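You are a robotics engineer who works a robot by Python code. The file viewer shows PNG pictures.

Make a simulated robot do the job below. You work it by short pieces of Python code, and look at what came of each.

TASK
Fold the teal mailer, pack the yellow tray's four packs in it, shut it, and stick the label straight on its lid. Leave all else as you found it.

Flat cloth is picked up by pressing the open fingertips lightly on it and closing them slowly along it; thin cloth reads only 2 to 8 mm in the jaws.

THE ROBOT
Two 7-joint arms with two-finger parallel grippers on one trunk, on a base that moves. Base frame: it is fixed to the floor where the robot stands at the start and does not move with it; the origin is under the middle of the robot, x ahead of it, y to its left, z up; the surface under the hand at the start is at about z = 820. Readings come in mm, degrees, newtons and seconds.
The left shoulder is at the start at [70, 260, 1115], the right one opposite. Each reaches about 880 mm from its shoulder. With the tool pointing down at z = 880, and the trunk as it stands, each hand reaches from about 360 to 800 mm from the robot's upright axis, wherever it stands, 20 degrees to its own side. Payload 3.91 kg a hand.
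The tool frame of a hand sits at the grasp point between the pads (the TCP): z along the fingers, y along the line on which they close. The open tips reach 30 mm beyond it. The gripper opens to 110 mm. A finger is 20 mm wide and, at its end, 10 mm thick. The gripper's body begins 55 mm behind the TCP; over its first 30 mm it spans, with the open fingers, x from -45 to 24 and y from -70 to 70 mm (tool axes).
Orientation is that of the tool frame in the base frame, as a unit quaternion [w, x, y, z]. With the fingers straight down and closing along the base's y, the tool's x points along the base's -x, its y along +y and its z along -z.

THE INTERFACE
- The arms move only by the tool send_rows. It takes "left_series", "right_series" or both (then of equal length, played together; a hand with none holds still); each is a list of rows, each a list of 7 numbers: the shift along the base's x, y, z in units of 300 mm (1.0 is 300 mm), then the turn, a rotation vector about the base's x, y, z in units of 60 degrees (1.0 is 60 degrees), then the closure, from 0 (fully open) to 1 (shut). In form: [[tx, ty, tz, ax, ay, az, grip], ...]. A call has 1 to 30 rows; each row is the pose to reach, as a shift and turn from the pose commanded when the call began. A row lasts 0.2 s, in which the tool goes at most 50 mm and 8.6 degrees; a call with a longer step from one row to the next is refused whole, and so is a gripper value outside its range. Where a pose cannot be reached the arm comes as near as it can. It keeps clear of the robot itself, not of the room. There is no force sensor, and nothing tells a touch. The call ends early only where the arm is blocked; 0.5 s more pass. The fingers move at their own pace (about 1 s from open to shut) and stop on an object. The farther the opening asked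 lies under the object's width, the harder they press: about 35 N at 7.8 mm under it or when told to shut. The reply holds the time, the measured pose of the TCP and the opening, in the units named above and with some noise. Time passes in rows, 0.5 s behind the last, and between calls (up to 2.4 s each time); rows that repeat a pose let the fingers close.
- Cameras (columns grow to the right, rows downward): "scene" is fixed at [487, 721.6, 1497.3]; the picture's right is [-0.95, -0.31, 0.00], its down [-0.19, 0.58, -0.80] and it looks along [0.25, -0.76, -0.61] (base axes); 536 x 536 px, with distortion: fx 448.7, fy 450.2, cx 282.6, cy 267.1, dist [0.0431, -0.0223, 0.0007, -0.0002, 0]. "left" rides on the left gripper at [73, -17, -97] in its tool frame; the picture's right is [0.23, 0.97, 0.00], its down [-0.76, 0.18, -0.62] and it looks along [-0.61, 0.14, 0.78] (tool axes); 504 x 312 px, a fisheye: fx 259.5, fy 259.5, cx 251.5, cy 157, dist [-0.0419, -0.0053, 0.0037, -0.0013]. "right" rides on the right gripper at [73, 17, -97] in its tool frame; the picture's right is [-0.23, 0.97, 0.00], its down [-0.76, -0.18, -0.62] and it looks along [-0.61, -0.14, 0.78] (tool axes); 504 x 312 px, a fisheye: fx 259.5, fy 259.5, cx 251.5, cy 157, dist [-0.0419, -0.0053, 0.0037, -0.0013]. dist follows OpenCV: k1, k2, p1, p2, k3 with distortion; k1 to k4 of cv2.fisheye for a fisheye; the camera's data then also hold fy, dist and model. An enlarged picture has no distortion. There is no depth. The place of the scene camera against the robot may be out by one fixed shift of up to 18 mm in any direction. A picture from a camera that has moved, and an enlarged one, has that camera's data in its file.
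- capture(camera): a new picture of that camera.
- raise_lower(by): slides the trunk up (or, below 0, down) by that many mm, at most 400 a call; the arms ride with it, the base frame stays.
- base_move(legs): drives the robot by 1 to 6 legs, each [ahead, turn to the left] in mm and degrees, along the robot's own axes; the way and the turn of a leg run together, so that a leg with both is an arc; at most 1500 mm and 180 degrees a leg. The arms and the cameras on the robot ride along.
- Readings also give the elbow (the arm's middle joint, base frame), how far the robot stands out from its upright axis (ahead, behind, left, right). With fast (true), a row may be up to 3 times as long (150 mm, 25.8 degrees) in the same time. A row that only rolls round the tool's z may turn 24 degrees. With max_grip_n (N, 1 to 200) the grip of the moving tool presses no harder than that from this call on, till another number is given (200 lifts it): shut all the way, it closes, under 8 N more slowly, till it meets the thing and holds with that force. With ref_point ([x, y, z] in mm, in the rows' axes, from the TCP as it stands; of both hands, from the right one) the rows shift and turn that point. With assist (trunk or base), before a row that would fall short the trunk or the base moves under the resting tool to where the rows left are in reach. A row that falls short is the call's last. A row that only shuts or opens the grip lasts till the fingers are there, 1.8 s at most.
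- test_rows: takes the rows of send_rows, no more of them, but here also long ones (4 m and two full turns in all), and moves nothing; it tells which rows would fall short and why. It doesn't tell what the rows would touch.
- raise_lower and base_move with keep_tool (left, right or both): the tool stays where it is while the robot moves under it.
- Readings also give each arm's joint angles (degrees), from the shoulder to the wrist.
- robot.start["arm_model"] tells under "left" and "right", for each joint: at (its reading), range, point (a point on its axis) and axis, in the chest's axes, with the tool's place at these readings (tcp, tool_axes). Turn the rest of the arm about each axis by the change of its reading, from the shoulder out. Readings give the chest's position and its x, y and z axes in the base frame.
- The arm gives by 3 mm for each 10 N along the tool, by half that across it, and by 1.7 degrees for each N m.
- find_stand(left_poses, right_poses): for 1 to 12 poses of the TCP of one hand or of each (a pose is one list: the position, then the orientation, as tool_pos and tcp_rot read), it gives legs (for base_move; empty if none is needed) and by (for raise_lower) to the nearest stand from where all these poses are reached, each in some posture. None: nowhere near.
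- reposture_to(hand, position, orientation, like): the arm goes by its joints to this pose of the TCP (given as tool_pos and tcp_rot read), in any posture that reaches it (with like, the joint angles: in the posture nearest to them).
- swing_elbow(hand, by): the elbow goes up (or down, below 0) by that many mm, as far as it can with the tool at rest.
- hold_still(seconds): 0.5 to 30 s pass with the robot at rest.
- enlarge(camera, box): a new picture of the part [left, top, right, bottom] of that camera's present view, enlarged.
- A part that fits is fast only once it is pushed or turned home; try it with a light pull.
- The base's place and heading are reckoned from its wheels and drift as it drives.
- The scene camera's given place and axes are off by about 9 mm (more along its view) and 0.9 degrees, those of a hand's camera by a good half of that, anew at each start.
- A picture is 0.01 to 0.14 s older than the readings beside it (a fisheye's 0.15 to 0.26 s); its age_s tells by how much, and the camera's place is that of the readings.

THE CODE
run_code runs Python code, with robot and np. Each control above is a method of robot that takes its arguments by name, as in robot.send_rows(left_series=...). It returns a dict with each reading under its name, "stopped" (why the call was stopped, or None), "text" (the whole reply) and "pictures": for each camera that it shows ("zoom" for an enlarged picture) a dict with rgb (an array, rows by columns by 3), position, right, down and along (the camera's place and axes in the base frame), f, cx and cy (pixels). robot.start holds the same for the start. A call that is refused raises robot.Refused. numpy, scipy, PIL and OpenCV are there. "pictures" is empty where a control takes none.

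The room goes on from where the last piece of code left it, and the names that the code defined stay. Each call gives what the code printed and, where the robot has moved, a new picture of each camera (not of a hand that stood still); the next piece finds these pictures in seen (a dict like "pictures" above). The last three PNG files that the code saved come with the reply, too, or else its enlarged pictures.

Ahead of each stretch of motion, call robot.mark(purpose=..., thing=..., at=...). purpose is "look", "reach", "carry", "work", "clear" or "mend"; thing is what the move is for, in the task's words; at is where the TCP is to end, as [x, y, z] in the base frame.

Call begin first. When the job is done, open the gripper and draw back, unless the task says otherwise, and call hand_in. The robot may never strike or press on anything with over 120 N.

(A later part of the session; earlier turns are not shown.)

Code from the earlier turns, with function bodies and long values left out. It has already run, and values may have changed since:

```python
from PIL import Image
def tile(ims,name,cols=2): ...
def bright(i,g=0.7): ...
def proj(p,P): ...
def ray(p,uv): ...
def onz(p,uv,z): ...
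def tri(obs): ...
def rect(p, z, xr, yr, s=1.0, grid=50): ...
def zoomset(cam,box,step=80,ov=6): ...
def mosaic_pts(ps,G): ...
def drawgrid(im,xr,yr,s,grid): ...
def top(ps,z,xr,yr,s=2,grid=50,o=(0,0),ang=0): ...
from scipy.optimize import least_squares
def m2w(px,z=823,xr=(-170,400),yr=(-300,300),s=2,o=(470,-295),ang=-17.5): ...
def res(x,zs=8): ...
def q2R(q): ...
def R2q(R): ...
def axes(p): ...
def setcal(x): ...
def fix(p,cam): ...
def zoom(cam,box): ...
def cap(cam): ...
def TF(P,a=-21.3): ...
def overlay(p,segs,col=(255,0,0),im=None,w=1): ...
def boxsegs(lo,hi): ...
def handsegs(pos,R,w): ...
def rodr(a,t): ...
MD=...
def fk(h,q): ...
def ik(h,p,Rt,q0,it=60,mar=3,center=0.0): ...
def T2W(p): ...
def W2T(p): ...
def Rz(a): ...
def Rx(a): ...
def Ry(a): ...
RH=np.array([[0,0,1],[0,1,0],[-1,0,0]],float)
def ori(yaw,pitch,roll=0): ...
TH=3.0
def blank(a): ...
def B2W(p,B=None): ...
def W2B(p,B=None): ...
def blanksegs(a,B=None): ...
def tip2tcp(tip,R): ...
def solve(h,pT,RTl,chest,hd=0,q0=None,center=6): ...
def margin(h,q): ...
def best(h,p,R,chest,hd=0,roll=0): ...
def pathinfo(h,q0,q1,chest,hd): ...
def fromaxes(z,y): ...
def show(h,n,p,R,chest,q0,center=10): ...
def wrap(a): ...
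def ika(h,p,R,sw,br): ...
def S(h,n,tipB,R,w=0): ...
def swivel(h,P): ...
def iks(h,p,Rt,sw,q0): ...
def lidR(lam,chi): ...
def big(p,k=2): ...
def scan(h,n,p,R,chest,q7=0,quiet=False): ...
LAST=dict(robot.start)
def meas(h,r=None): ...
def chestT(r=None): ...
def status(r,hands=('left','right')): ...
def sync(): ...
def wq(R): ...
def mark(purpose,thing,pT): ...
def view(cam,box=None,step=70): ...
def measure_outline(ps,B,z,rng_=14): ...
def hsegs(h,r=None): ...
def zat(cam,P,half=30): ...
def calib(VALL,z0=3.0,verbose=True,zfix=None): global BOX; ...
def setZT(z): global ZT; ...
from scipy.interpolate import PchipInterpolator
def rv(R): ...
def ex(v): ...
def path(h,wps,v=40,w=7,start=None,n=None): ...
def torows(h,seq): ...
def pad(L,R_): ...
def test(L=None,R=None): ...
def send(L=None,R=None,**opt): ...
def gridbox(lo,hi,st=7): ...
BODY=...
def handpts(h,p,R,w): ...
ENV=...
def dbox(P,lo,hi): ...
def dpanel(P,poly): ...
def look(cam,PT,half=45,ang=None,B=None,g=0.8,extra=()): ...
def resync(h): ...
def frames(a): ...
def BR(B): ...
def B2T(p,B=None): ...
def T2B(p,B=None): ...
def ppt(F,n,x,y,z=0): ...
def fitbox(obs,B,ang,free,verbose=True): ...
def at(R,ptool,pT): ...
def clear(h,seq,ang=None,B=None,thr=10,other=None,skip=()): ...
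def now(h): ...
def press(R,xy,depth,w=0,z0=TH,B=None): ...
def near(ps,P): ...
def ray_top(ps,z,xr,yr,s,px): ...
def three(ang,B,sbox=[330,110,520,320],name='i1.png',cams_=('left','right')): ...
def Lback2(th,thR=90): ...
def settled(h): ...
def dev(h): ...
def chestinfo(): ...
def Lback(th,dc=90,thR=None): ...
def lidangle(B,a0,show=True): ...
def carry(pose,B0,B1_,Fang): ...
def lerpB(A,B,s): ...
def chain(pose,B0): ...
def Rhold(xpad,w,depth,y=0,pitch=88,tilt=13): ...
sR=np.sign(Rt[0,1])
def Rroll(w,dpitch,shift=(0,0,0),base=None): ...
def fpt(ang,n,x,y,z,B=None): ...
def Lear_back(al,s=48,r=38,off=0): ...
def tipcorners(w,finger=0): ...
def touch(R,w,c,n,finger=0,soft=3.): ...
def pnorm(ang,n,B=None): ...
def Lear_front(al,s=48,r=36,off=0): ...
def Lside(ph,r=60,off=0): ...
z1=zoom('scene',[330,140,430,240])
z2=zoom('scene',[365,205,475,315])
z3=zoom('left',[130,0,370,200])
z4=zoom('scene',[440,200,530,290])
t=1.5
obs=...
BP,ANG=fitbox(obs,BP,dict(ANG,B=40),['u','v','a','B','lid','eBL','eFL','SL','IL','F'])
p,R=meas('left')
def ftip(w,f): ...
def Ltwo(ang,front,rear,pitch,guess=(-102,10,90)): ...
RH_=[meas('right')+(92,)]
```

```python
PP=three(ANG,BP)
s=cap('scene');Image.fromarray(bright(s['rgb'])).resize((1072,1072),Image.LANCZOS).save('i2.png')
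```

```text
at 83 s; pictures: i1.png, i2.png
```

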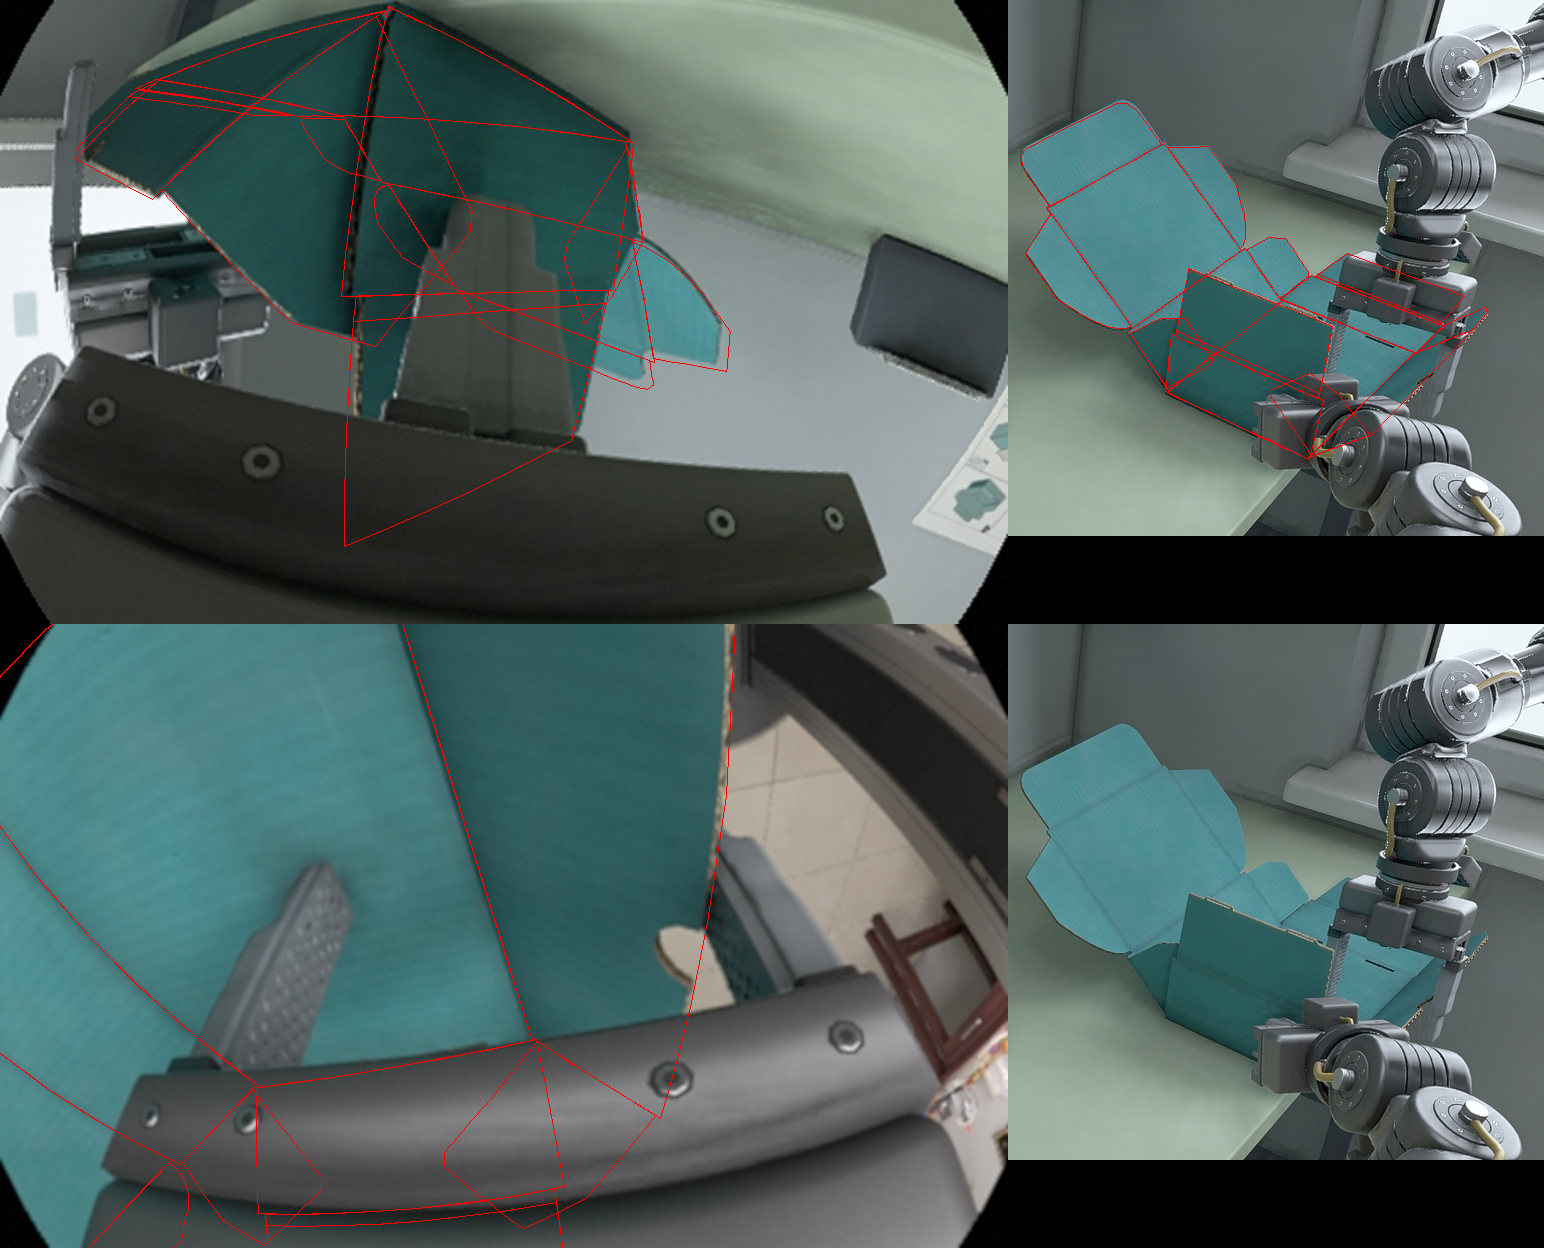

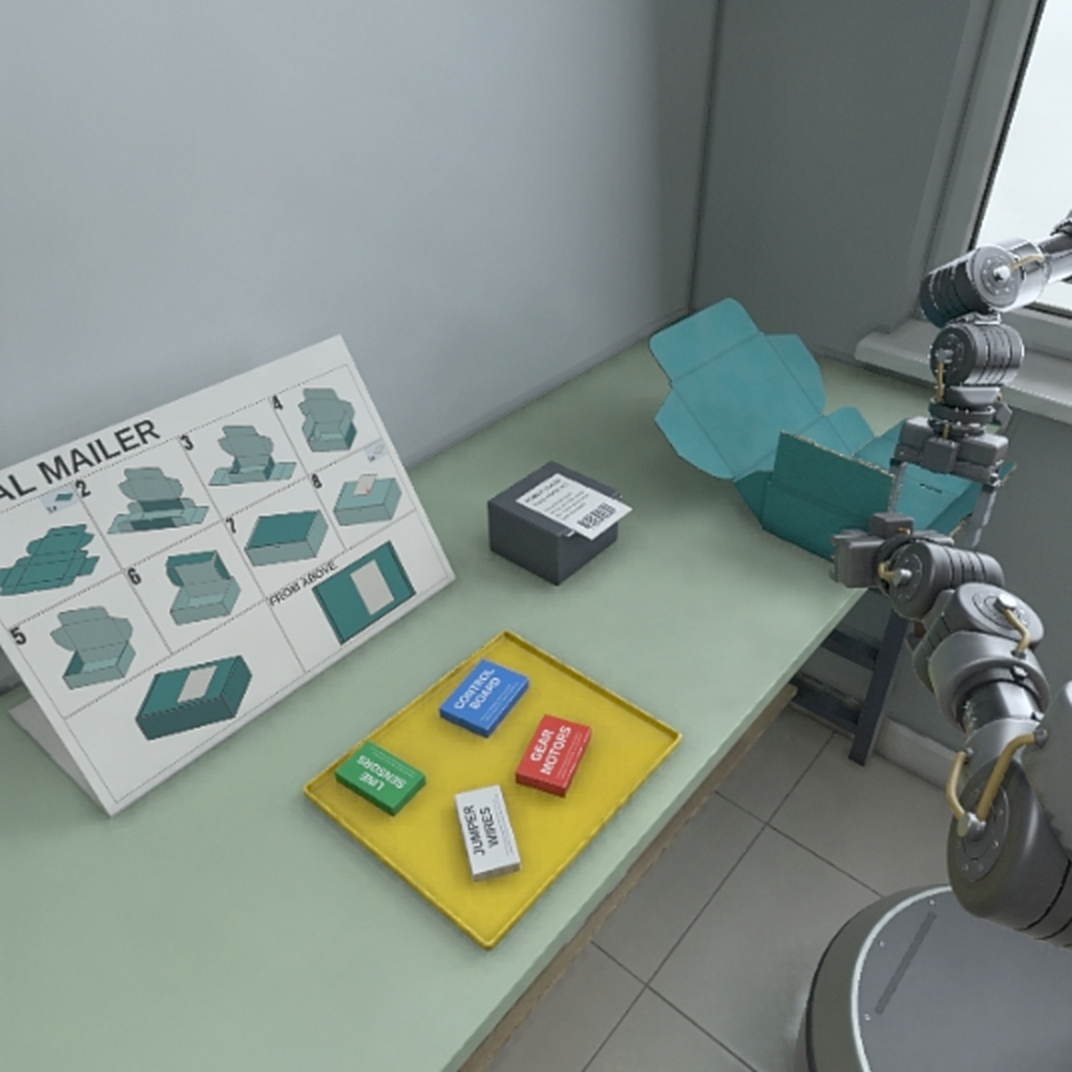

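```python
for h in BODY:
    for k,P in BODY[h].items(): print(h,k,len(P),P.min(0),P.max(0))
print(RH,sR,MD['left']['lim'],MD['right']['lim'])
print(chestinfo())
import time
```

```text
left rail 528 [-24. -64. -85.] [ 24.  64. -55.]
left body 1002 [ -46.  -56. -165.] [ 46.  56. -70.]
left cam 236 [  25.    -39.35 -135.  ] [105.8    1.69 -85.46]
left wrist 300 [ -61.85  -61.98 -256.86] [  60.51   61.71 -133.65]
right rail 528 [-24. -64. -85.] [ 24.  64. -55.]
right body 1002 [ -46.  -56. -165.] [ 46.  56. -70.]
right cam 236 [  25.     -1.72 -135.  ] [105.83  39.46 -85.44]
right wrist 300 [ -61.85  -61.98 -256.86] [  60.51   61.71 -133.65]
[[ 0.  0.  1.]
 [ 0.  1.  0.]
 [-1.  0.  0.]] -1.0 [[ -66.  170.]
 [ -23.  147.]
 [-147.  147.]
 [   2.  144.]
 [ -84.   84.]
 [-115.  115.]
 [-172.  172.]] [[ -66.  170.]
 [ -23.  147.]
 [-147.  147.]
 [   2.  144.]
 [ -84.   84.]
 [-115.  115.]
 [-172.  172.]]
(array([ 45.2,  34.5, 549.7]), array([  -0.4,    0.6, 1000. ]), [56.5, 17.2, -22.5])
at 83 s; pictures: none, as the robot has not moved
```

```python
from scipy.spatial import ConvexHull
class Cvx:
    def __init__(s,V,N,E): s.V=np.array(V,float);s.N=np.array(N,float);s.E=np.array(E,float)
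def cbox(lo,hi): return Cvx([[x,y,z] for x in (lo[0],hi[0]) for y in (lo[1],hi[1]) for z in (lo[2],hi[2])],np.eye(3),np.eye(3))
def cpanel(P,th=TH):
    n=np.cross(P[1]-P[0],P[2]-P[0]);n/=np.linalg.norm(n);E=np.roll(P,-1,0)-P;E/=np.linalg.norm(E,axis=1)[:,None]
    return Cvx(np.r_[P+n*th/2,P-n*th/2],np.r_[[n],np.cross(E,n)],np.r_[[n],E])
def hboxes(h,w):
    s=-1 if h=='left' else 1;o={}
    for k,n in ((1,'+'),(-1,'-')):
        for nm,(x,t,z0,z1) in dict(tip=(10,10,8,30),sh=(10,16,-50,8),bs=(14,18,-62,-48)).items():
            ys=sorted((k*w/2,k*(w/2+t)));o[nm+n]=((-x,ys[0],z0),(x,ys[1],z1))
    o['rail']=((-24,-66,-85),(24,66,-55));o['body']=((-45,-54,-165),(45,54,-72));ys=sorted((s*-2,s*39));o['cam']=((25,ys[0],-135),(104,ys[1],-86));o['wrist']=((-56,-56,-257),(56,56,-150))
    return o
def sat(c,hs,R,O,full=False):
    """separation of hand boxes (centres c, half sizes hs, axes R) from the convex O"""
    X=np.cross(R.T[:,None,:],O.E[None]).reshape(-1,3);n=np.linalg.norm(X,axis=1);X=X[n>.05]/n[n>.05,None]
    A=np.r_[R.T,O.N,X];pv=O.V@A.T;lo,hi=pv.min(0),pv.max(0);pc=c@A.T;r=hs@np.abs(A@R).T
    s1=lo-pc-r;s2=pc-r-hi;S=np.maximum(s1,s2)
    if full:
        i=S.argmax(1);return S.max(1),A[i]*np.where(s1[np.arange(len(i)),i]>s2[np.arange(len(i)),i],1,-1)[:,None]
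    return S.max(1)
HK=list(hboxes('left',0))
def hgeo(h,p,R,w):
    b=np.array(list(hboxes(h,w).values()),float);return b.mean(1)@R.T+p,(b[:,1]-b[:,0])/2,R
def objs(ang,B,names=None,env=('table','label','disp')):
    o={k:cpanel(B2T(P,B)) for k,P in blank(ang).items() if names is None or k in names}
    o.update({k:cbox(*ENV[k]) for k in env});return o
def gaps(h,pose,O,thr=10):
    g=hgeo(h,*pose);out={}
    for k,o in O.items():
        for n,d in zip(HK,sat(*g,o)):
            if d<thr: out[n+':'+k]=round(float(d),1)
    return out
def handobjs(h,pose):
    p,R,w=pose;o={}
    for k,b in hboxes(h,w).items(): c=cbox(*b);o[h[0].upper()+k]=Cvx(c.V@R.T+p,R.T,R.T)
    return o
def ypr(R,B=None):
    M=BR(B or BP).T@R;z=M[:,2];yaw=np.degrees(np.arctan2(z[1],z[0]));pit=np.degrees(np.arcsin(-z[2]));Q=ori(yaw,pit,0).T@M
    return np.array([yaw,pit,np.degrees(np.arctan2(Q[1,0],Q[0,0]))])
def mkpose(x,B=None): B=B or BP;return B2T(x[:3],B),BR(B)@ori(*x[3:6]),float(x[6])
def unpose(P,B=None): return np.r_[T2B(P[0],B or BP),ypr(P[1],B),P[2]]
def fc(P,s,z=25,t=5,B=None): return T2B(P[0]+P[1]@[0,s*(P[2]/2+t),z],B or BP)
print(gaps('left',now('left')[0],objs(ANG,BP)));print(gaps('right',(*meas('right'),92),objs(ANG,BP)))
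print(unpose(now('left')[0]).round(1))
# static search: both contacts, stage by stage
IT={k:i for i,k in enumerate(HK)}
def stage_res(x,S,pw=25):
    P=mkpose(x);g=hgeo('left',*P);r=[];a=S['ang'];O=S['O'];D={k:sat(*g,o) for k,o in O.items()}
    fi=[IT['tip-'],IT['sh-']];ri=[IT['tip+'],IT['sh+']]
    r.append(3*(D[S['fp']][IT['tip-']]-S.get('fg',0)));r.append(3*(D['B'][ri].min()-S.get('rg',0)))
    Fi={k:np.linalg.inv(S['F'][k]) for k in ('B',S['fp'])}
    q=(Fi['B']@np.r_[fc(P,1,30,0)-[0,0,1.5],1])[:3];r+=[max(0,q[1]-S.get('ry',104)),.3*max(0,S.get('d0',45)-(q[0]-75)),max(0,q[0]-75-60),max(0,q[2]+1.5)]
    q=(Fi[S['fp']]@np.r_[fc(P,-1,30,5)-[0,0,1.5],1])[:3];lo,hi=S['fy'];r+=[.7*max(0,lo-q[1]),.7*max(0,q[1]-hi),.5*max(0,q[0]-S.get('fx',45)),max(0,q[2])]
    for k,d in D.items():
        m=np.full(len(HK),{'label':18,'disp':15,'table':10,'dL':9,'lid':6}.get(k,8.))
        if k in('SL','spL','IL','eBL','eFL'): m[fi]=-0.5 if k==S['fp'] else 1.5;m[ri]=-1 if k=='eBL' else 3
        if k=='B': m[ri]=-1
        r+=list(np.maximum(0,m-d))
    r+=[max(0,x[6]-108),.05*(x[3]+80),.03*(x[4]-pw),.02*x[5]]
    return np.array(r)
def mkstage(B,IL,fp,fy,SL=88,**k):
    a=dict(ANG,B=B,IL=IL,SL=SL,F=87,eBL=89,eFL=89);return dict(ang=a,F=frames(a),O=objs(a,BP,('B','lid','dL','SL','spL','IL','eBL','F')),fp=fp,fy=fy,**k)
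def show(x,S):
    P=mkpose(x);print({k:round(S['ang'][k]) for k in('B','IL')},x.round(0),'f',fc(P,-1,30).round(),'r',fc(P,1,30,0).round(),gaps('left',P,S['O'],9))
x=np.array([60,135,60,-100,30,10,100.])
for S in [mkstage(B,3,'SL',(160,180)) for B in (40,55,70,87)]+[mkstage(87,I,'IL',(218,240),SL=90) for I in (20,40,60,80,100,120,135,150)]:
    if S['fp']=='IL' and S['ang']['IL']==20: x=np.array([50,135,90,-100,20,40,80.])
    s=least_squares(stage_res,x,args=(S,),x_scale=[1,1,1,1,1,1,1],diff_step=None,max_nfev=80);x=s.x;print(round(s.cost,1),end=' ');show(x,S)
```

```text
{'tip+:eFL': 9.4, 'tip-:eFL': 2.3, 'tip+:SL': 3.6, 'tip-:SL': -3.8, 'sh-:SL': 4.4, 'tip+:spL': 8.9, 'tip-:spL': 4.8, 'sh-:spL': 4.4, 'tip-:IL': 9.6, 'sh-:IL': 7.1}
{'tip-:floor': -2.7, 'sh+:F': -1.2, 'tip-:table': 0.3}
[-60.3 149.5  66.9 -42.5  25.    0.    0. ]
97.0 {'B': 40, 'IL': 3} [  62.  127.   73. -105.   64.    1.  108.] f [  2. 130.  45.] r [111. 100.  46.] {'tip+:B': -1.1, 'tip+:lid': 5.4, 'tip+:eBL': -2.9, 'sh+:eBL': 2.8, 'tip-:SL': -0.0, 'sh-:SL': 8.8, 'rail:IL': 7.6, 'body:IL': 6.6, 'tip+:dL': 6.8}
10.1 {'B': 55, 'IL': 3} [  58.  141.   53. -104.   34.   -7.  109.] f [ -6. 127.  42.] r [106. 107.  30.] {'tip+:B': -0.2, 'sh+:B': 5.1, 'tip+:eBL': 0.9, 'sh+:eBL': 3.7, 'tip-:SL': -0.3, 'sh+:dL': 8.4, 'bs+:dL': 8.8, 'rail:dL': 8.6}
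0.7 {'B': 70, 'IL': 3} [  48.  140.   60. -103.   29.   -4.  108.] f [-16. 127.  48.] r [ 95. 104.  42.] {'tip+:B': -0.0, 'sh+:B': 4.2, 'tip+:eBL': 1.9, 'sh+:eBL': 2.7, 'tip-:SL': -0.0, 'sh+:dL': 9.0, 'rail:dL': 8.8, 'body:dL': 8.9}
0.7 {'B': 87, 'IL': 3} [  33.  141.   68. -104.   25.   -6.  108.] f [-31. 126.  60.] r [ 80. 104.  50.] {'tip+:B': 0.0, 'sh+:B': 5.9, 'tip+:eBL': 3.4, 'sh+:eBL': 5.7, 'tip+:SL': 4.6, 'sh+:SL': 7.3, 'tip-:SL': -0.0, 'tip-:spL': 3.2, 'tip-:IL': 8.8, 'tip+:dL': 9.0, 'sh+:dL': 9.0, 'body:dL': 8.9}
629.6 {'B': 87, 'IL': 20} [  67.  119.   94. -133.   16.  -10.   53.] f [ 24. 118.  91.] r [68. 81. 81.] {'tip+:B': -1.8, 'sh+:B': 5.7, 'tip+:lid': -12.7, 'sh+:lid': -0.7, 'tip-:SL': 7.8, 'tip-:spL': 1.3, 'tip-:IL': 0.7, 'tip+:dL': 6.6, 'sh+:dL': 5.9, 'sh-:dL': 7.5, 'bs-:dL': 5.3, 'rail:dL': -2.8, 'body:dL': 5.6}
655.1 {'B': 87, 'IL': 40} [  68.  119.   94. -132.   16.   -9.   52.] f [ 25. 117.  90.] r [68. 81. 81.] {'tip+:B': -1.8, 'sh+:B': 5.8, 'tip+:lid': -12.8, 'sh+:lid': -0.8, 'tip-:SL': 7.2, 'tip-:spL': 0.8, 'tip-:IL': 0.4, 'tip+:dL': 6.3, 'sh+:dL': 5.6, 'sh-:dL': 7.5, 'bs-:dL': 5.3, 'rail:dL': -3.1, 'body:dL': 5.1}
689.8 {'B': 87, 'IL': 60} [  68.  118.   93. -131.   16.   -9.   50.] f [ 25. 115.  90.] r [68. 81. 81.] {'tip+:B': -1.9, 'sh+:B': 6.0, 'tip+:lid': -13.0, 'sh+:lid': -0.7, 'tip-:SL': 6.8, 'tip-:spL': 0.8, 'tip+:IL': 1.9, 'tip-:IL': 0.1, 'tip+:dL': 6.1, 'sh+:dL': 5.5, 'sh-:dL': 7.4, 'bs-:dL': 5.3, 'rail:dL': -3.6, 'body:dL': 4.4}
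249.5 {'B': 87, 'IL': 80} [  76.  132.   85. -117.   26.  -19.   41.] f [ 40. 116.  79.] r [ 81. 102.  66.] {'tip+:B': 1.0, 'tip+:lid': 2.1, 'tip+:eBL': 4.9, 'tip-:eBL': 2.4, 'tip+:SL': 7.2, 'tip-:SL': -1.3, 'tip-:spL': -1.5, 'tip-:IL': -0.1, 'tip+:dL': 5.0, 'bs-:dL': 7.8, 'rail:dL': 1.5, 'body:dL': 5.4}
259.1 {'B': 87, 'IL': 100} [  77.  133.   83. -117.   26.  -18.   36.] f [ 43. 116.  76.] r [ 81. 103.  65.] {'tip+:B': 1.1, 'tip+:lid': 1.8, 'tip+:eBL': 4.3, 'tip-:eBL': 1.0, 'tip+:SL': 6.4, 'tip-:SL': -2.8, 'tip-:spL': -2.9, 'tip-:IL': -0.0, 'tip+:dL': 4.5, 'sh-:dL': 8.7, 'bs-:dL': 8.9, 'rail:dL': 2.8, 'body:dL': 5.7}
260.3 {'B': 87, 'IL': 120} [  77.  133.   81. -116.   27.  -16.   34.] f [ 45. 116.  73.] r [ 81. 104.  63.] {'tip+:B': 1.1, 'tip+:lid': 1.5, 'tip+:eBL': 4.0, 'tip-:eBL': -0.2, 'tip+:SL': 6.0, 'tip-:SL': -4.0, 'tip-:spL': -4.0, 'tip-:IL': 0.3, 'tip+:dL': 4.1, 'sh-:dL': 8.5, 'rail:dL': 3.9, 'body:dL': 5.8}
250.9 {'B': 87, 'IL': 135} [  77.  134.   80. -117.   27.  -16.   34.] f [ 45. 117.  71.] r [ 81. 105.  62.] {'tip+:B': 1.0, 'tip+:lid': 2.2, 'tip+:eBL': 3.5, 'tip-:eBL': -0.6, 'tip+:SL': 5.5, 'tip-:SL': -4.4, 'tip-:spL': -4.3, 'tip+:IL': 8.9, 'tip-:IL': 0.2, 'tip+:dL': 4.0, 'sh+:dL': 9.0, 'rail:dL': 4.6, 'body:dL': 5.6}
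227.8 {'B': 87, 'IL': 150} [  76.  135.   77. -116.   28.  -11.   36.] f [ 43. 119.  67.] r [ 81. 105.  60.] {'tip+:B': 0.9, 'tip+:lid': 2.8, 'tip+:eBL': 4.7, 'tip-:eBL': -1.0, 'tip+:SL': 6.6, 'tip-:SL': -4.8, 'tip-:spL': -4.5, 'tip-:IL': 0.2, 'tip+:dL': 4.1, 'sh+:dL': 8.5, 'rail:dL': 6.9, 'body:dL': 6.3}
at 83 s; pictures: none, as the robot has not moved
```

```python
def guess(S,yaw,pit,xf,r,d=55):
    a=S['ang'];cf=fpt(a,S['fp'],xf,r,-1.5);nf=pnorm(a,S['fp']);cb=fpt(a,'B',75+d,105,-2)
    def mk(v): R=BR(BP)@ori(yaw,pit,v[0]);return touch(R,v[1],cf,nf,-1),R,v[1]
    def res(v): P=mk(v);q=P[0]+P[1]@[0,v[1]/2,25]-cb;return [q[0],q[2]]
    s=least_squares(res,[20,70]);return unpose(mk(s.x))
t0=time.time();SOL={}
for I in (10,40,70,100,125,145):
    S=mkstage(87,I,'IL',(218,240),SL=90);out=[]
    for yaw in (-100,-80,-60):
        for pit in (15,40):
            for xf in (-10,25):
                x0=guess(S,yaw,pit,xf,224);s=least_squares(stage_res,x0,args=(S,),max_nfev=40);out.append((s.cost,s.x))
    out.sort(key=lambda o:o[0]);SOL[I]=out
    for c,x in out[:2]: print(round(c,1),end=' ');show(x,S)
print(time.time()-t0)
```

```text
0.8 {'B': 87, 'IL': 10} [  41.  138.   90. -100.    8.  -28.  108.] f [-16. 114. 113.] r [ 84. 104.  61.] {'tip+:B': 0.0, 'tip+:lid': 7.9, 'tip+:eBL': 2.6, 'tip+:SL': 3.8, 'tip-:IL': -0.0, 'tip+:dL': 9.0}
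0.8 {'B': 87, 'IL': 10} [  41.  138.   90. -100.    8.  -28.  108.] f [-16. 114. 113.] r [ 84. 104.  61.] {'tip+:B': 0.0, 'tip+:lid': 7.9, 'tip+:eBL': 2.6, 'tip+:SL': 3.8, 'tip-:IL': -0.0, 'tip+:dL': 9.0}
0.4 {'B': 87, 'IL': 40} [ 38. 127.  95. -94.  16. -29. 108.] f [-15.  93. 114.] r [ 84. 102.  61.] {'tip+:B': 0.0, 'tip+:lid': 8.2, 'tip+:eBL': 1.9, 'tip+:SL': 2.9, 'sh+:SL': 8.0, 'tip-:IL': -0.0, 'tip+:dL': 9.0}
0.4 {'B': 87, 'IL': 40} [ 38. 127.  95. -94.  16. -29. 108.] f [-15.  93. 114.] r [ 84. 102.  61.] {'tip+:B': 0.0, 'tip+:lid': 8.2, 'tip+:eBL': 1.9, 'tip+:SL': 2.9, 'sh+:SL': 8.0, 'tip-:IL': -0.0, 'tip+:dL': 9.0}
0.4 {'B': 87, 'IL': 70} [ 35. 118.  84. -93.  16. -24. 108.] f [-21.  86.  99.] r [83. 93. 55.] {'tip+:B': 0.0, 'sh+:B': 2.6, 'tip+:lid': 8.2, 'sh+:lid': 8.7, 'tip+:eBL': 2.2, 'sh+:eBL': 2.3, 'tip+:SL': 2.9, 'sh+:SL': 3.0, 'tip-:IL': -0.0, 'tip+:dL': 9.0, 'sh+:dL': 9.0, 'body:dL': 9.0}
0.4 {'B': 87, 'IL': 70} [ 35. 119.  84. -93.  16. -24. 108.] f [-21.  86.  99.] r [83. 93. 55.] {'tip+:B': 0.0, 'sh+:B': 3.1, 'tip+:lid': 8.2, 'tip+:eBL': 2.2, 'sh+:eBL': 2.6, 'tip+:SL': 2.9, 'sh+:SL': 3.0, 'tip-:IL': -0.0, 'tip+:dL': 9.0, 'sh+:dL': 9.0, 'body:dL': 9.0}
0.4 {'B': 87, 'IL': 100} [ 34. 119.  75. -94.  19. -21. 105.] f [-22.  87.  85.] r [82. 93. 47.] {'tip+:B': 0.0, 'sh+:B': 3.0, 'tip+:eBL': 2.4, 'sh+:eBL': 2.9, 'tip+:SL': 2.8, 'sh+:SL': 2.9, 'tip-:spL': 4.0, 'sh-:spL': 4.0, 'tip-:IL': 0.0, 'sh-:IL': 3.4, 'body:dL': 8.9}
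0.4 {'B': 87, 'IL': 100} [ 34. 119.  75. -94.  19. -21. 105.] f [-22.  87.  85.] r [82. 93. 47.] {'tip+:B': 0.0, 'sh+:B': 3.0, 'tip+:eBL': 2.4, 'sh+:eBL': 2.9, 'tip+:SL': 2.8, 'sh+:SL': 2.9, 'tip-:spL': 4.0, 'sh-:spL': 4.0, 'tip-:IL': 0.0, 'sh-:IL': 3.4, 'body:dL': 8.9}
2.2 {'B': 87, 'IL': 125} [ 28. 121.  76. -86.  25. -14. 108.] f [-26.  84.  76.] r [ 82. 104.  51.] {'tip+:B': 0.2, 'sh+:B': 6.0, 'tip+:lid': 8.3, 'tip+:eBL': 1.4, 'sh+:eBL': 6.2, 'tip+:SL': 1.6, 'sh+:SL': 5.9, 'tip-:SL': 7.3, 'sh-:SL': 5.4, 'tip-:spL': 2.8, 'sh-:spL': 0.2, 'tip-:IL': 0.1, 'sh-:IL': -0.3, 'tip+:dL': 9.0, 'sh+:dL': 9.0, 'body:dL': 8.9}
2.2 {'B': 87, 'IL': 125} [ 28. 121.  76. -86.  25. -14. 108.] f [-26.  84.  76.] r [ 82. 104.  51.] {'tip+:B': 0.2, 'sh+:B': 6.0, 'tip+:lid': 8.3, 'tip+:eBL': 1.4, 'sh+:eBL': 6.2, 'tip+:SL': 1.6, 'sh+:SL': 5.9, 'tip-:SL': 7.3, 'sh-:SL': 5.4, 'tip-:spL': 2.8, 'sh-:spL': 0.2, 'tip-:IL': 0.1, 'sh-:IL': -0.3, 'tip+:dL': 9.0, 'sh+:dL': 9.0, 'body:dL': 8.9}
13.2 {'B': 87, 'IL': 145} [ 28. 121.  71. -85.  27. -15. 108.] f [-26.  82.  72.] r [ 82. 105.  45.] {'tip+:B': 0.2, 'sh+:B': 6.3, 'tip+:eBL': 1.4, 'sh+:eBL': 6.6, 'tip+:SL': 1.3, 'sh+:SL': 5.9, 'tip-:SL': 8.8, 'sh-:SL': 3.1, 'tip-:spL': 4.2, 'sh-:spL': -1.7, 'tip-:IL': 0.4, 'sh-:IL': -1.9, 'body:dL': 8.4}
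13.2 {'B': 87, 'IL': 145} [ 28. 121.  71. -85.  27. -15. 108.] f [-26.  82.  72.] r [ 82. 105.  45.] {'tip+:B': 0.2, 'sh+:B': 6.3, 'tip+:eBL': 1.4, 'sh+:eBL': 6.6, 'tip+:SL': 1.3, 'sh+:SL': 5.9, 'tip-:SL': 8.8, 'sh-:SL': 3.1, 'tip-:spL': 4.2, 'sh-:spL': -1.7, 'tip-:IL': 0.4, 'sh-:IL': -1.9, 'body:dL': 8.4}
33.19878053665161
at 83 s; pictures: none, as the robot has not moved
```

```python
t0=time.time()
for Bv in (40,48):
    S=mkstage(Bv,3,'SL',(158,182),SL=85,d0=40,fx=55,ry=106);S['ang'].update(eBL=87);out=[]
    for yaw in (-110,-100):
        for pit in (20,35):
            for xf in (20,45):
                x0=guess(S,yaw,pit,xf,172,d=50);s=least_squares(stage_res,x0,args=(S,),max_nfev=40);out.append((s.cost,s.x))
    out.sort(key=lambda o:o[0]);SOL[-Bv]=out
    for c,x in out[:4]: print(round(c,1),end=' ');show(x,S);print('   ',{k:v for k,v in gaps('left',mkpose(x),S['O'],22).items() if k.split(':')[1] in('label','table','disp')})
ch=chestT()[0]
for k in (-40,10,70,125):
    P=mkpose(SOL[k][0][1]);scan('left',str(k),P[0],P[1],ch)
print(time.time()-t0)
```

```text
31.1 {'B': 40, 'IL': 3} [  65.  142.   48. -110.   42.  -15.  109.] f [  1. 130.  39.] r [110. 112.  17.] {'tip+:B': -0.5, 'sh+:B': 5.4, 'tip+:eBL': 0.1, 'sh+:eBL': 3.9, 'tip-:SL': -0.2, 'sh+:dL': 5.1, 'tip+:table': 7.8}
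    {'tip+:table': 7.8, 'sh+:table': 21.2, 'wrist:label': 16.8}
31.1 {'B': 40, 'IL': 3} [  65.  142.   48. -110.   42.  -15.  109.] f [  1. 130.  39.] r [110. 112.  17.] {'tip+:B': -0.5, 'sh+:B': 5.4, 'tip+:eBL': 0.1, 'sh+:eBL': 3.9, 'tip-:SL': -0.2, 'sh+:dL': 5.1, 'tip+:table': 7.8}
    {'tip+:table': 7.8, 'sh+:table': 21.2, 'wrist:label': 16.8}
31.1 {'B': 40, 'IL': 3} [  65.  142.   48. -110.   42.  -15.  109.] f [  1. 130.  39.] r [110. 112.  17.] {'tip+:B': -0.5, 'sh+:B': 5.4, 'tip+:eBL': 0.1, 'sh+:eBL': 3.9, 'tip-:SL': -0.2, 'sh+:dL': 5.1, 'tip+:table': 7.8}
    {'tip+:table': 7.8, 'sh+:table': 21.2, 'wrist:label': 16.8}
31.1 {'B': 40, 'IL': 3} [  65.  142.   48. -110.   42.  -15.  109.] f [  1. 130.  39.] r [110. 112.  17.] {'tip+:B': -0.5, 'sh+:B': 5.4, 'tip+:eBL': 0.1, 'sh+:eBL': 3.9, 'tip-:SL': -0.2, 'sh+:dL': 5.1, 'tip+:table': 7.8}
    {'tip+:table': 7.8, 'sh+:table': 21.2, 'wrist:label': 16.8}
18.7 {'B': 48, 'IL': 3} [  59.  142.   48. -107.   38.  -11.  110.] f [ -6. 130.  39.] r [105. 111.  21.] {'tip+:B': -0.3, 'sh+:B': 6.1, 'tip+:eBL': 0.5, 'sh+:eBL': 4.6, 'tip-:SL': -0.3, 'sh+:dL': 8.6, 'bs+:dL': 8.5}
    {'tip+:table': 11.8, 'cam:table': 21.0, 'body:label': 21.3, 'wrist:label': 16.1}
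18.7 {'B': 48, 'IL': 3} [  59.  142.   48. -107.   38.  -11.  110.] f [ -6. 130.  39.] r [105. 111.  21.] {'tip+:B': -0.3, 'sh+:B': 6.1, 'tip+:eBL': 0.5, 'sh+:eBL': 4.6, 'tip-:SL': -0.3, 'sh+:dL': 8.6, 'bs+:dL': 8.5}
    {'tip+:table': 11.8, 'cam:table': 21.0, 'body:label': 21.3, 'wrist:label': 16.1}
18.7 {'B': 48, 'IL': 3} [  59.  142.   48. -107.   38.  -11.  110.] f [ -6. 130.  39.] r [105. 111.  21.] {'tip+:B': -0.3, 'sh+:B': 6.1, 'tip+:eBL': 0.5, 'sh+:eBL': 4.6, 'tip-:SL': -0.3, 'sh+:dL': 8.6, 'bs+:dL': 8.5}
    {'tip+:table': 11.8, 'cam:table': 21.0, 'body:label': 21.3, 'wrist:label': 16.1}
18.7 {'B': 48, 'IL': 3} [  59.  142.   48. -107.   38.  -11.  110.] f [ -6. 130.  39.] r [105. 111.  21.] {'tip+:B': -0.3, 'sh+:B': 6.1, 'tip+:eBL': 0.5, 'sh+:eBL': 4.6, 'tip-:SL': -0.3, 'sh+:dL': 8.6, 'bs+:dL': 8.5}
    {'tip+:table': 11.8, 'cam:table': 21.0, 'body:label': 21.3, 'wrist:label': 16.1}
l -40          sw 60..110 (ev 234..) best 110 m29 q[65, 6, -113, 52, -30, 37, 50] el [454. 308. 379.]
l 10           sw 60..110 (ev 307..) best 100 m39 q[52, 16, -103, 57, -3, 53, 73] el [406. 369. 317.]
l 70           sw 20..110 (ev 300..) best 90 m42 q[50, 19, -93, 68, -15, 33, 63] el [394. 386. 309.]
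l 125          sw 0..110 (ev 270..) best 90 m45 q[49, 22, -94, 78, -14, 14, 57] el [389. 407. 312.]
5.091874837875366
at 83 s; pictures: none, as the robot has not moved
```

```python
WL=108.
def onpanel(S,k,pB): return (np.linalg.inv(S['F'][k])@np.r_[pB-[0,0,1.5],1])[:3]
def res2(x6,S):
    x=np.r_[x6,WL];P=mkpose(x);g=hgeo('left',*P);a=S['ang'];D={k:sat(*g,o) for k,o in S['O'].items()};r=[]
    fi=[IT['tip-'],IT['sh-']];ri=[IT['tip+'],IT['sh+']]
    C=T2B(tipcorners(WL,-1)@P[1].T+P[0],BP);Q=np.array([onpanel(S,S['fp'],c) for c in C]);k=np.exp((Q[:,2]-Q[:,2].max())/2);qf=(Q*k[:,None]).sum(0)/k.sum()
    r+=[4*(Q[:,2].max()+2.0),4*(D['B'][ri].min()-S.get('rg',0)),S.get('wy',.5)*(qf[1]-S['fy'])]
    C=T2B(tipcorners(WL,1)@P[1].T+P[0],BP);q=onpanel(S,'B',C.mean(0))
    r+=[max(0,C[:,1].min()-S.get('ry',99)),.25*(q[0]-75-S['d']),max(0,q[2]+3)]
    for k,d in D.items():
        m=np.full(len(HK),{'label':16,'disp':15,'table':8,'dL':9,'lid':6}.get(k,8.))
        if k in('SL','spL','IL','eBL','eFL'): m[fi]=-3;m[ri]=-3
        if k=='B': m[ri]=-3
        if k=='dL': m[ri]=S.get('md',6)
        r+=list(np.maximum(0,m-d))
    r+=[.03*(x[3]+85),.03*(x[4]-28)]
    return np.array(r),qf,q
ST1=[mkstage(B,3,'SL',117.3+z,SL=88,d=d,md=md,wy=.25) for B,z,d,md in((40,46,42,3),(48,50,44,3),(56,55,46,4),(64,61,48,5),(72,68,50,6),(80,80,52,6),(87.5,94,53,6))]
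for S in ST1: S['ang']['IL']=0;S.update(F=frames(S['ang']),O=objs(S['ang'],BP,('B','lid','dL','SL','spL','IL','eBL','F')))
ST2=[mkstage(87.5,I,'IL',194.7+28,SL=90,d=53) for I in (8,25,42,59,76,93,108,122)]
STS=ST1+ST2
X0=[SOL[-40][0][1][:6],SOL[-48][0][1][:6],[58,141,55,-104,34,-10],[52,140,62,-104,30,-12],[46,140,68,-103,26,-14],[41,140,76,-102,22,-18],[37,140,84,-101,18,-22],[40,138,90,-100,12,-27],[39,133,92,-97,14,-28],[38,127,92,-94,16,-28],[36,121,88,-93,16,-26],[35,118,82,-93,17,-23],[34,119,77,-93,19,-21],[31,120,75,-90,22,-18],[28,121,76,-87,25,-14]]
def tres(X):
    X=X.reshape(-1,6);o=[res2(x,S) for x,S in zip(X,STS)];r=[a[0] for a in o]
    r.append((.25*np.diff(X[:,3:],2,axis=0)).ravel());r.append((.05*np.diff(X[:,3:],axis=0)).ravel());r.append((.12*np.diff(X[:,:3],2,axis=0)).ravel())
    return np.concatenate(r)
def tjac(X,fun=None):
    X=X.reshape(-1,6);n=len(X);from scipy.linalg import block_diag
    Js=[]
    for x,S in zip(X,STS):
        r0=res2(x,S)[0];Js.append(np.stack([(res2(x+.05*e,S)[0]-r0)/.05 for e in np.eye(6)],1))
    I=np.eye(n*6).reshape(n,6,n*6)
    return np.r_[block_diag(*Js),(.25*np.diff(I[:,3:],2,axis=0)).reshape(-1,n*6),(.05*np.diff(I[:,3:],axis=0)).reshape(-1,n*6),(.12*np.diff(I[:,:3],2,axis=0)).reshape(-1,n*6)]
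t0=time.time();s=least_squares(tres,np.array(X0,float).ravel(),jac=tjac,max_nfev=60);XL=s.x.reshape(-1,6);print(s.cost,time.time()-t0)
for x,S in zip(XL,STS):
    P=mkpose(np.r_[x,WL]);_,qf,q=res2(x,S);g=gaps('left',P,S['O'],20)
    print(round(S['ang']['B']),round(S['ang']['IL']),x.round(0),'f',qf.round(),'r',(q-[75,0,0]).round(),{k:v for k,v in g.items() if (k.split(':')[1] in('label','table','disp')) or (k.split(':')[1]=='dL' and v<9) or v<-.7})
```

```text
24.549731238987103 4.413779258728027
40 0 [  68.  139.   44. -107.   42.  -11.] f [  6. 156.  -2.] r [ 43. 108. -17.] {'sh+:dL': 2.2, 'bs+:dL': 8.6, 'tip+:table': 7.4, 'wrist:label': 15.7}
48 0 [  60.  140.   46. -105.   37.   -9.] f [ -1. 159.  -2.] r [ 40. 108. -14.] {'sh+:dL': 7.9, 'bs+:dL': 8.3, 'tip+:table': 12.3, 'cam:table': 15.3, 'wrist:label': 14.9}
56 0 [  57.  141.   51. -103.   32.   -7.] f [ -4. 166.  -2.] r [ 43. 107. -12.] {'rail:dL': 8.3, 'cam:table': 8.9, 'wrist:label': 15.3}
64 0 [  54.  141.   60. -104.   28.   -6.] f [ -8. 176.  -3.] r [ 48. 105. -10.] {'sh+:dL': 8.7, 'rail:dL': 8.8, 'cam:table': 8.3, 'wrist:label': 15.6}
72 0 [  49.  141.   68. -104.   24.   -8.] f [-13. 188.  -3.] r [ 52. 105.  -9.] {'tip+:dL': 7.2, 'sh+:dL': 7.2, 'body:dL': 8.1, 'cam:table': 7.6, 'wrist:label': 16.1}
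80 0 [  42.  141.   74. -106.   21.  -12.] f [-19. 198.  -3.] r [ 52. 104.  -7.] {'tip+:dL': 6.8, 'sh+:dL': 6.8, 'cam:table': 10.1, 'wrist:label': 16.0}
88 0 [  38.  142.   81. -108.   20.  -17.] f [-22. 211.  -3.] r [ 54. 104.  -8.] {'tip+:dL': 8.3, 'cam:table': 16.4, 'wrist:label': 15.9}
88 8 [  40.  138.   87. -106.   19.  -24.] f [-17. 222.  -3.] r [ 54. 103.  -9.] {'tip+:dL': 8.7}
88 25 [  40.  131.   90. -102.   19.  -28.] f [-16. 223.  -3.] r [ 54. 102. -10.] {}
88 42 [ 39. 126.  92. -97.  19. -29.] f [-18. 222.  -3.] r [ 54. 101. -10.] {}
88 59 [ 36. 122.  89. -93.  20. -27.] f [-20. 223.  -3.] r [ 53. 101. -10.] {}
88 76 [ 33. 120.  85. -89.  21. -23.] f [-22. 223.  -3.] r [ 53. 102. -10.] {'tip+:dL': 8.2, 'sh+:dL': 8.2}
88 93 [ 30. 119.  81. -86.  22. -18.] f [-24. 223.  -3.] r [ 52. 103. -10.] {'tip+:dL': 7.2, 'sh+:dL': 7.2}
88 108 [ 28. 119.  78. -85.  23. -14.] f [-26. 223.  -3.] r [ 52. 103.  -9.] {'tip+:dL': 6.8, 'sh+:dL': 6.8, 'cam:table': 18.7}
88 122 [ 26. 120.  74. -84.  24. -10.] f [-28. 223.  -3.] r [ 52. 104.  -9.] {'sh-:spL': -3.1, 'tip-:IL': -2.7, 'sh-:IL': -3.6, 'tip+:dL': 6.5, 'sh+:dL': 6.5, 'body:dL': 8.7, 'cam:table': 15.9}
at 83 s; pictures: none, as the robot has not moved
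```

```python
RB=now('right')[0];RBm=(*meas('right'),92.)
def Fcontact(P):
    """front wall angle at which its top edge meets the front pad, and where on the pad"""
    from scipy.optimize import brentq
    def f(a):
        e=fpt(dict(F=a),'F',-146,T2B(P[0],BP)[1]-8,-1.5);q=P[1].T@(e-P[0]);return q[1]*(-sR)-P[2]/2
    a=brentq(f,10,110);e=fpt(dict(F=a),'F',-146,T2B(P[0],BP)[1]-8,-1.5);return a,P[1].T@(e-P[0])
print(Fcontact(RBm),ypr(RB[1]))
for w,dp in ((110,-8),(110,-14),(110,-17),(105,-16),(100,-14),(92,-10.5),(84,-7),(76,-4),(68,-1.5),(60,0),(54,0),(50,0),(47,0),(45,0)):
    P=Rroll(w,dp,base=RBm);a,q=Fcontact(P);print(w,dp,round(a,1),q.round(1),gaps('right',P,objs(dict(ANG,F=a,B=87),BP,('F','lid','tuck','IL','eFL','eFR')),8))
```

```text
(48.90832350616887, array([  3.25,  46.  , -14.22])) [118.96  75.49  26.86]
Traceback (most recent call last):
  File "code87", line 10, in <module>
    P=Rroll(w,dp,base=RBm);a,q=Fcontact(P);print(w,dp,round(a,1),q.round(1),gaps('right',P,objs(dict(ANG,F=a,B=87),BP,('F','lid','tuck','IL','eFL','eFR')),8))
                               ~~~~~~~~^^^
  File "code87", line 7, in Fcontact
    a=brentq(f,10,110);e=fpt(dict(F=a),'F',-146,T2B(P[0],BP)[1]-8,-1.5);return a,P[1].T@(e-P[0])
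ValueError: f(a) and f(b) must have different signs
at 83 s; pictures: none, as the robot has not moved
```

```python
def padgap(P,a):
    e=fpt(dict(F=a),'F',-146,T2B(P[0],BP)[1]-8,-1.5);q=P[1].T@(e-P[0]);return P[2]/2-q[1]*(-sR),q[2]
from scipy.optimize import brentq
for a,dp in ((48,-17),(48,-14),(52,-13),(56,-10),(60,-7),(64,-4.5),(68,-2.5),(72,-1),(76,0),(80,0),(84,0),(87.5,0),(90,0)):
    w=brentq(lambda w:padgap(Rroll(w,dp,base=RBm),a)[0],10,130);P=Rroll(w,dp,base=RBm)
    print(a,dp,round(w,1),round(padgap(P,a)[1],1),gaps('right',P,objs(dict(ANG,F=a,B=87),BP,('F','lid','tuck','IL','eFL','eFR')),8))
```

```text
48 -17 76.4 -39.0 {'sh+:F': -0.4, 'bs+:F': 4.2, 'tip-:table': 0.3}
48 -14 79.8 -35.0 {'sh+:F': -0.4, 'bs+:F': 7.6, 'tip-:table': 0.3}
52 -13 76.8 -36.3 {'sh+:F': -0.4, 'bs+:F': 6.6, 'tip-:table': 0.3}
56 -10 75.9 -34.9 {'sh+:F': -0.4, 'bs+:F': 7.9, 'tip-:table': 0.3}
60 -7 74.9 -33.5 {'sh+:F': -0.4, 'tip-:table': 0.3}
64 -4.5 73.2 -32.5 {'sh+:F': -0.4, 'tip-:table': 0.3}
68 -2.5 70.9 -31.9 {'sh+:F': -0.4, 'tip-:table': 0.3}
72 -1 68.0 -31.9 {'sh+:F': -0.4, 'tip-:table': 0.3}
76 0 64.4 -32.5 {'sh+:F': -0.4, 'tip-:table': 0.3}
80 0 59.7 -34.0 {'sh+:F': -0.4, 'tip-:table': 0.3}
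84 0 54.9 -35.2 {'sh+:F': -0.4, 'tip-:table': 0.3}
87.5 0 50.7 -36.0 {'tip+:F': 6.1, 'sh+:F': -0.4, 'tip-:table': 0.3}
90 0 47.6 -36.5 {'tip+:F': 4.2, 'sh+:F': -0.4, 'bs+:F': 7.8, 'tip-:table': 0.3}
at 83 s; pictures: none, as the robot has not moved
```

```python
def Lw(x,z,yaw,pit,roll,w,SL=88,B=None):
    B=B or BP;R=BR(B)@ori(yaw,pit,roll);a=dict(SL=SL)
    return touch(R,w,fpt(a,'SL',x,117.3+z,-2.0,B),pnorm(a,'SL',B),-1,2.),R,w
def contact(P,a,pan,finger):
    C=T2B(tipcorners(P[2],finger)@P[1].T+P[0],BP);Q=np.array([onpanel(dict(F=frames(a)),pan,c) for c in C]);k=np.exp((Q[:,2]-Q[:,2].max())/2);q=(Q*k[:,None]).sum(0)/k.sum();q[2]=Q[:,2].max();return q
print(contact((*meas('left'),0),dict(SL=88),'SL',-1),contact(now('left')[0],dict(SL=88),'SL',-1))
def smooth(keys,n):
    K=np.array(keys,float);f=PchipInterpolator(K[:,0],K[:,1:]);return f(np.linspace(K[0,0],K[-1,0],n+1))[1:]
def worst(h,seq,angs,B=None,thr=8,other=None,env=('table','label','disp','sill','wall','tray')):
    W={};O=None
    for i,P in enumerate(seq):
        a=angs[min(i,len(angs)-1)] if isinstance(angs,list) else angs;Bi=(B[min(i,len(B)-1)] if isinstance(B,list) else B) or BP
        if O is None or isinstance(angs,list) or isinstance(B,list): O=objs(a,Bi,env=env)
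        O2=dict(O)
        if other is not None: O2.update(handobjs('left' if h=='right' else 'right',other[min(i,len(other)-1)]))
        for k,v in gaps(h,P,O2,thr).items():
            if v<W.get(k,(1e9,))[0]: W[k]=(v,i)
    print(h,len(seq),'rows',W or 'clear')
def steps(h,seq):
    s=now(h)+seq;print('max step',round(max(np.linalg.norm(b[0]-a[0]) for a,b in zip(s,s[1:])),1),round(max(np.degrees(np.linalg.norm(rv(b[1]@a[1].T))) for a,b in zip(s,s[1:])),1))
c0=contact(now('left')[0],dict(SL=88),'SL',-1)
K=smooth([(0,c0[0],c0[1]-117.3,-42.5,25,0,0),(1,c0[0]+4,c0[1]-118.3,-50,26.5,-1,0),(5,-26,56,-68,32,-4,42),(9,-2,46,-85,39,-9,100),(11,7,42,-91,41,-10.5,108),(13,11,40,-95,42,-11,108)],18)
Ls=[Lw(*k) for k in K];steps('left',Ls);print(K[:,-1].round(1))
prog=[(92,0,-1.5),(96,-.5,-3),(100,-3,-3),(100,-7,-3),(100,-11,-3),(96,-13.5,-3),(92,-14,-3),(88,-14,-3),(84,-14,-3),(80,-14,-3),(76.8,-12,-3),(73.6,-7.5,-3),(70.4,-3.5,-3),(67.2,-1.2,-3),(64,0,-3),(60.8,0,-3),(57.6,0,-3),(54.4,0,-3)]
Rs=[Rroll(w,dp,(0,0,dz),base=RB) for w,dp,dz in prog];steps('right',Rs)
Fs=[48]*10+[53,60,67,72,76,79,82,84.5]
worst('left',Ls,[dict(ANG,F=f,SL=88) for f in Fs],other=Rs,thr=8)
worst('right',Rs,[dict(ANG,F=f,SL=88) for f in Fs],thr=8)
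print(fc(Ls[-1],1,30,0),test(Ls,Rs))
print(test(Ls+[Lw(11,39,-107,42,-11,108)]+[mkpose(np.r_[x,WL]) for x in XL[::2]],None))
```

```text
[-41.85 177.59  -3.25] [-44.49 178.41  -2.59]
max step 12.6 5.5
[  0.    0.9   5.7  13.5  23.1  33.2  42.7  53.2  65.4  77.9  89.1  97.5 102.3 106.  107.9 108.  108.  108. ]
max step 4.9 4.5
left 18 rows {'tip-:eFL': (1.1, 5), 'tip+:SL': (6.0, 0), 'tip-:SL': (-0.7, 0)}
right 18 rows {'tip-:floor': (-10.0, 1), 'sh+:F': (-1.7, 13), 'tip-:table': (-7.0, 1), 'rail:F': (6.4, 10), 'bs+:F': (2.7, 17)}
[121.71 131.24  17.76] every row is in reach
every row is in reach
at 83 s; pictures: scene
```

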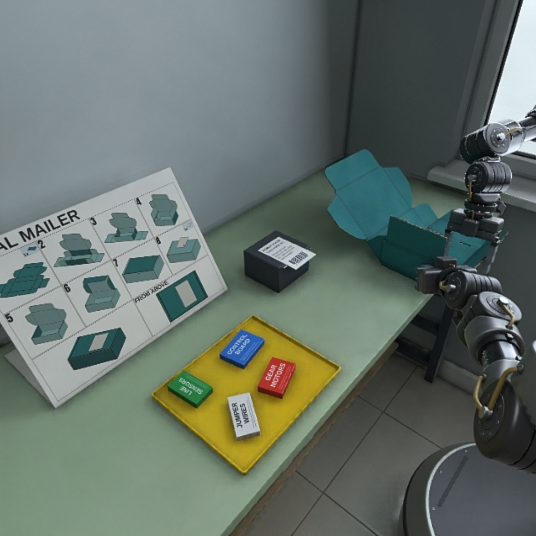

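```python
K[1,-1]=0;K[13:,-1]=108
Ls=[Lw(*k) for k in K]
mark('work','teal mailer: front wall up',Rs[-1][0])
r=send(Ls,Rs);print(chestinfo())
Pm=(*meas('right'),LAST['right_width']);Fa=brentq(lambda a:padgap(Pm,a)[0],60,110);print('F',Fa)
ANG.update(F=Fa,SL=87,eFL=88,eBL=88)
PP=three(ANG,BP)
```

```text
t 86.9 stopped None chest [ 44.9  35.1 549.7] -0.6
 l tcp [562.3  27.2  46.6] w 107.5 el [411. 352. 315.] q [50, 14, -74, 58, -52, 10, 32] dev [0.9 1.8 1.1] [ 0.2 -0.1 -0.2]
 r tcp [ 421.3 -132.2   36.3] w 54.2 el [ 359. -409.  319.] q [47, 33, -78, 101, -72, -26, 57] dev [-2.5 -0.7  7.8] [ 0.  -1.1 -0.7]
(array([ 44.9,  35.1, 549.7]), array([  -1.7,    0.8, 1000. ]), [56.5, 17.2, -22.5])
F 81.76154855698053
at 87 s; pictures: scene, right, left, i1.png
```

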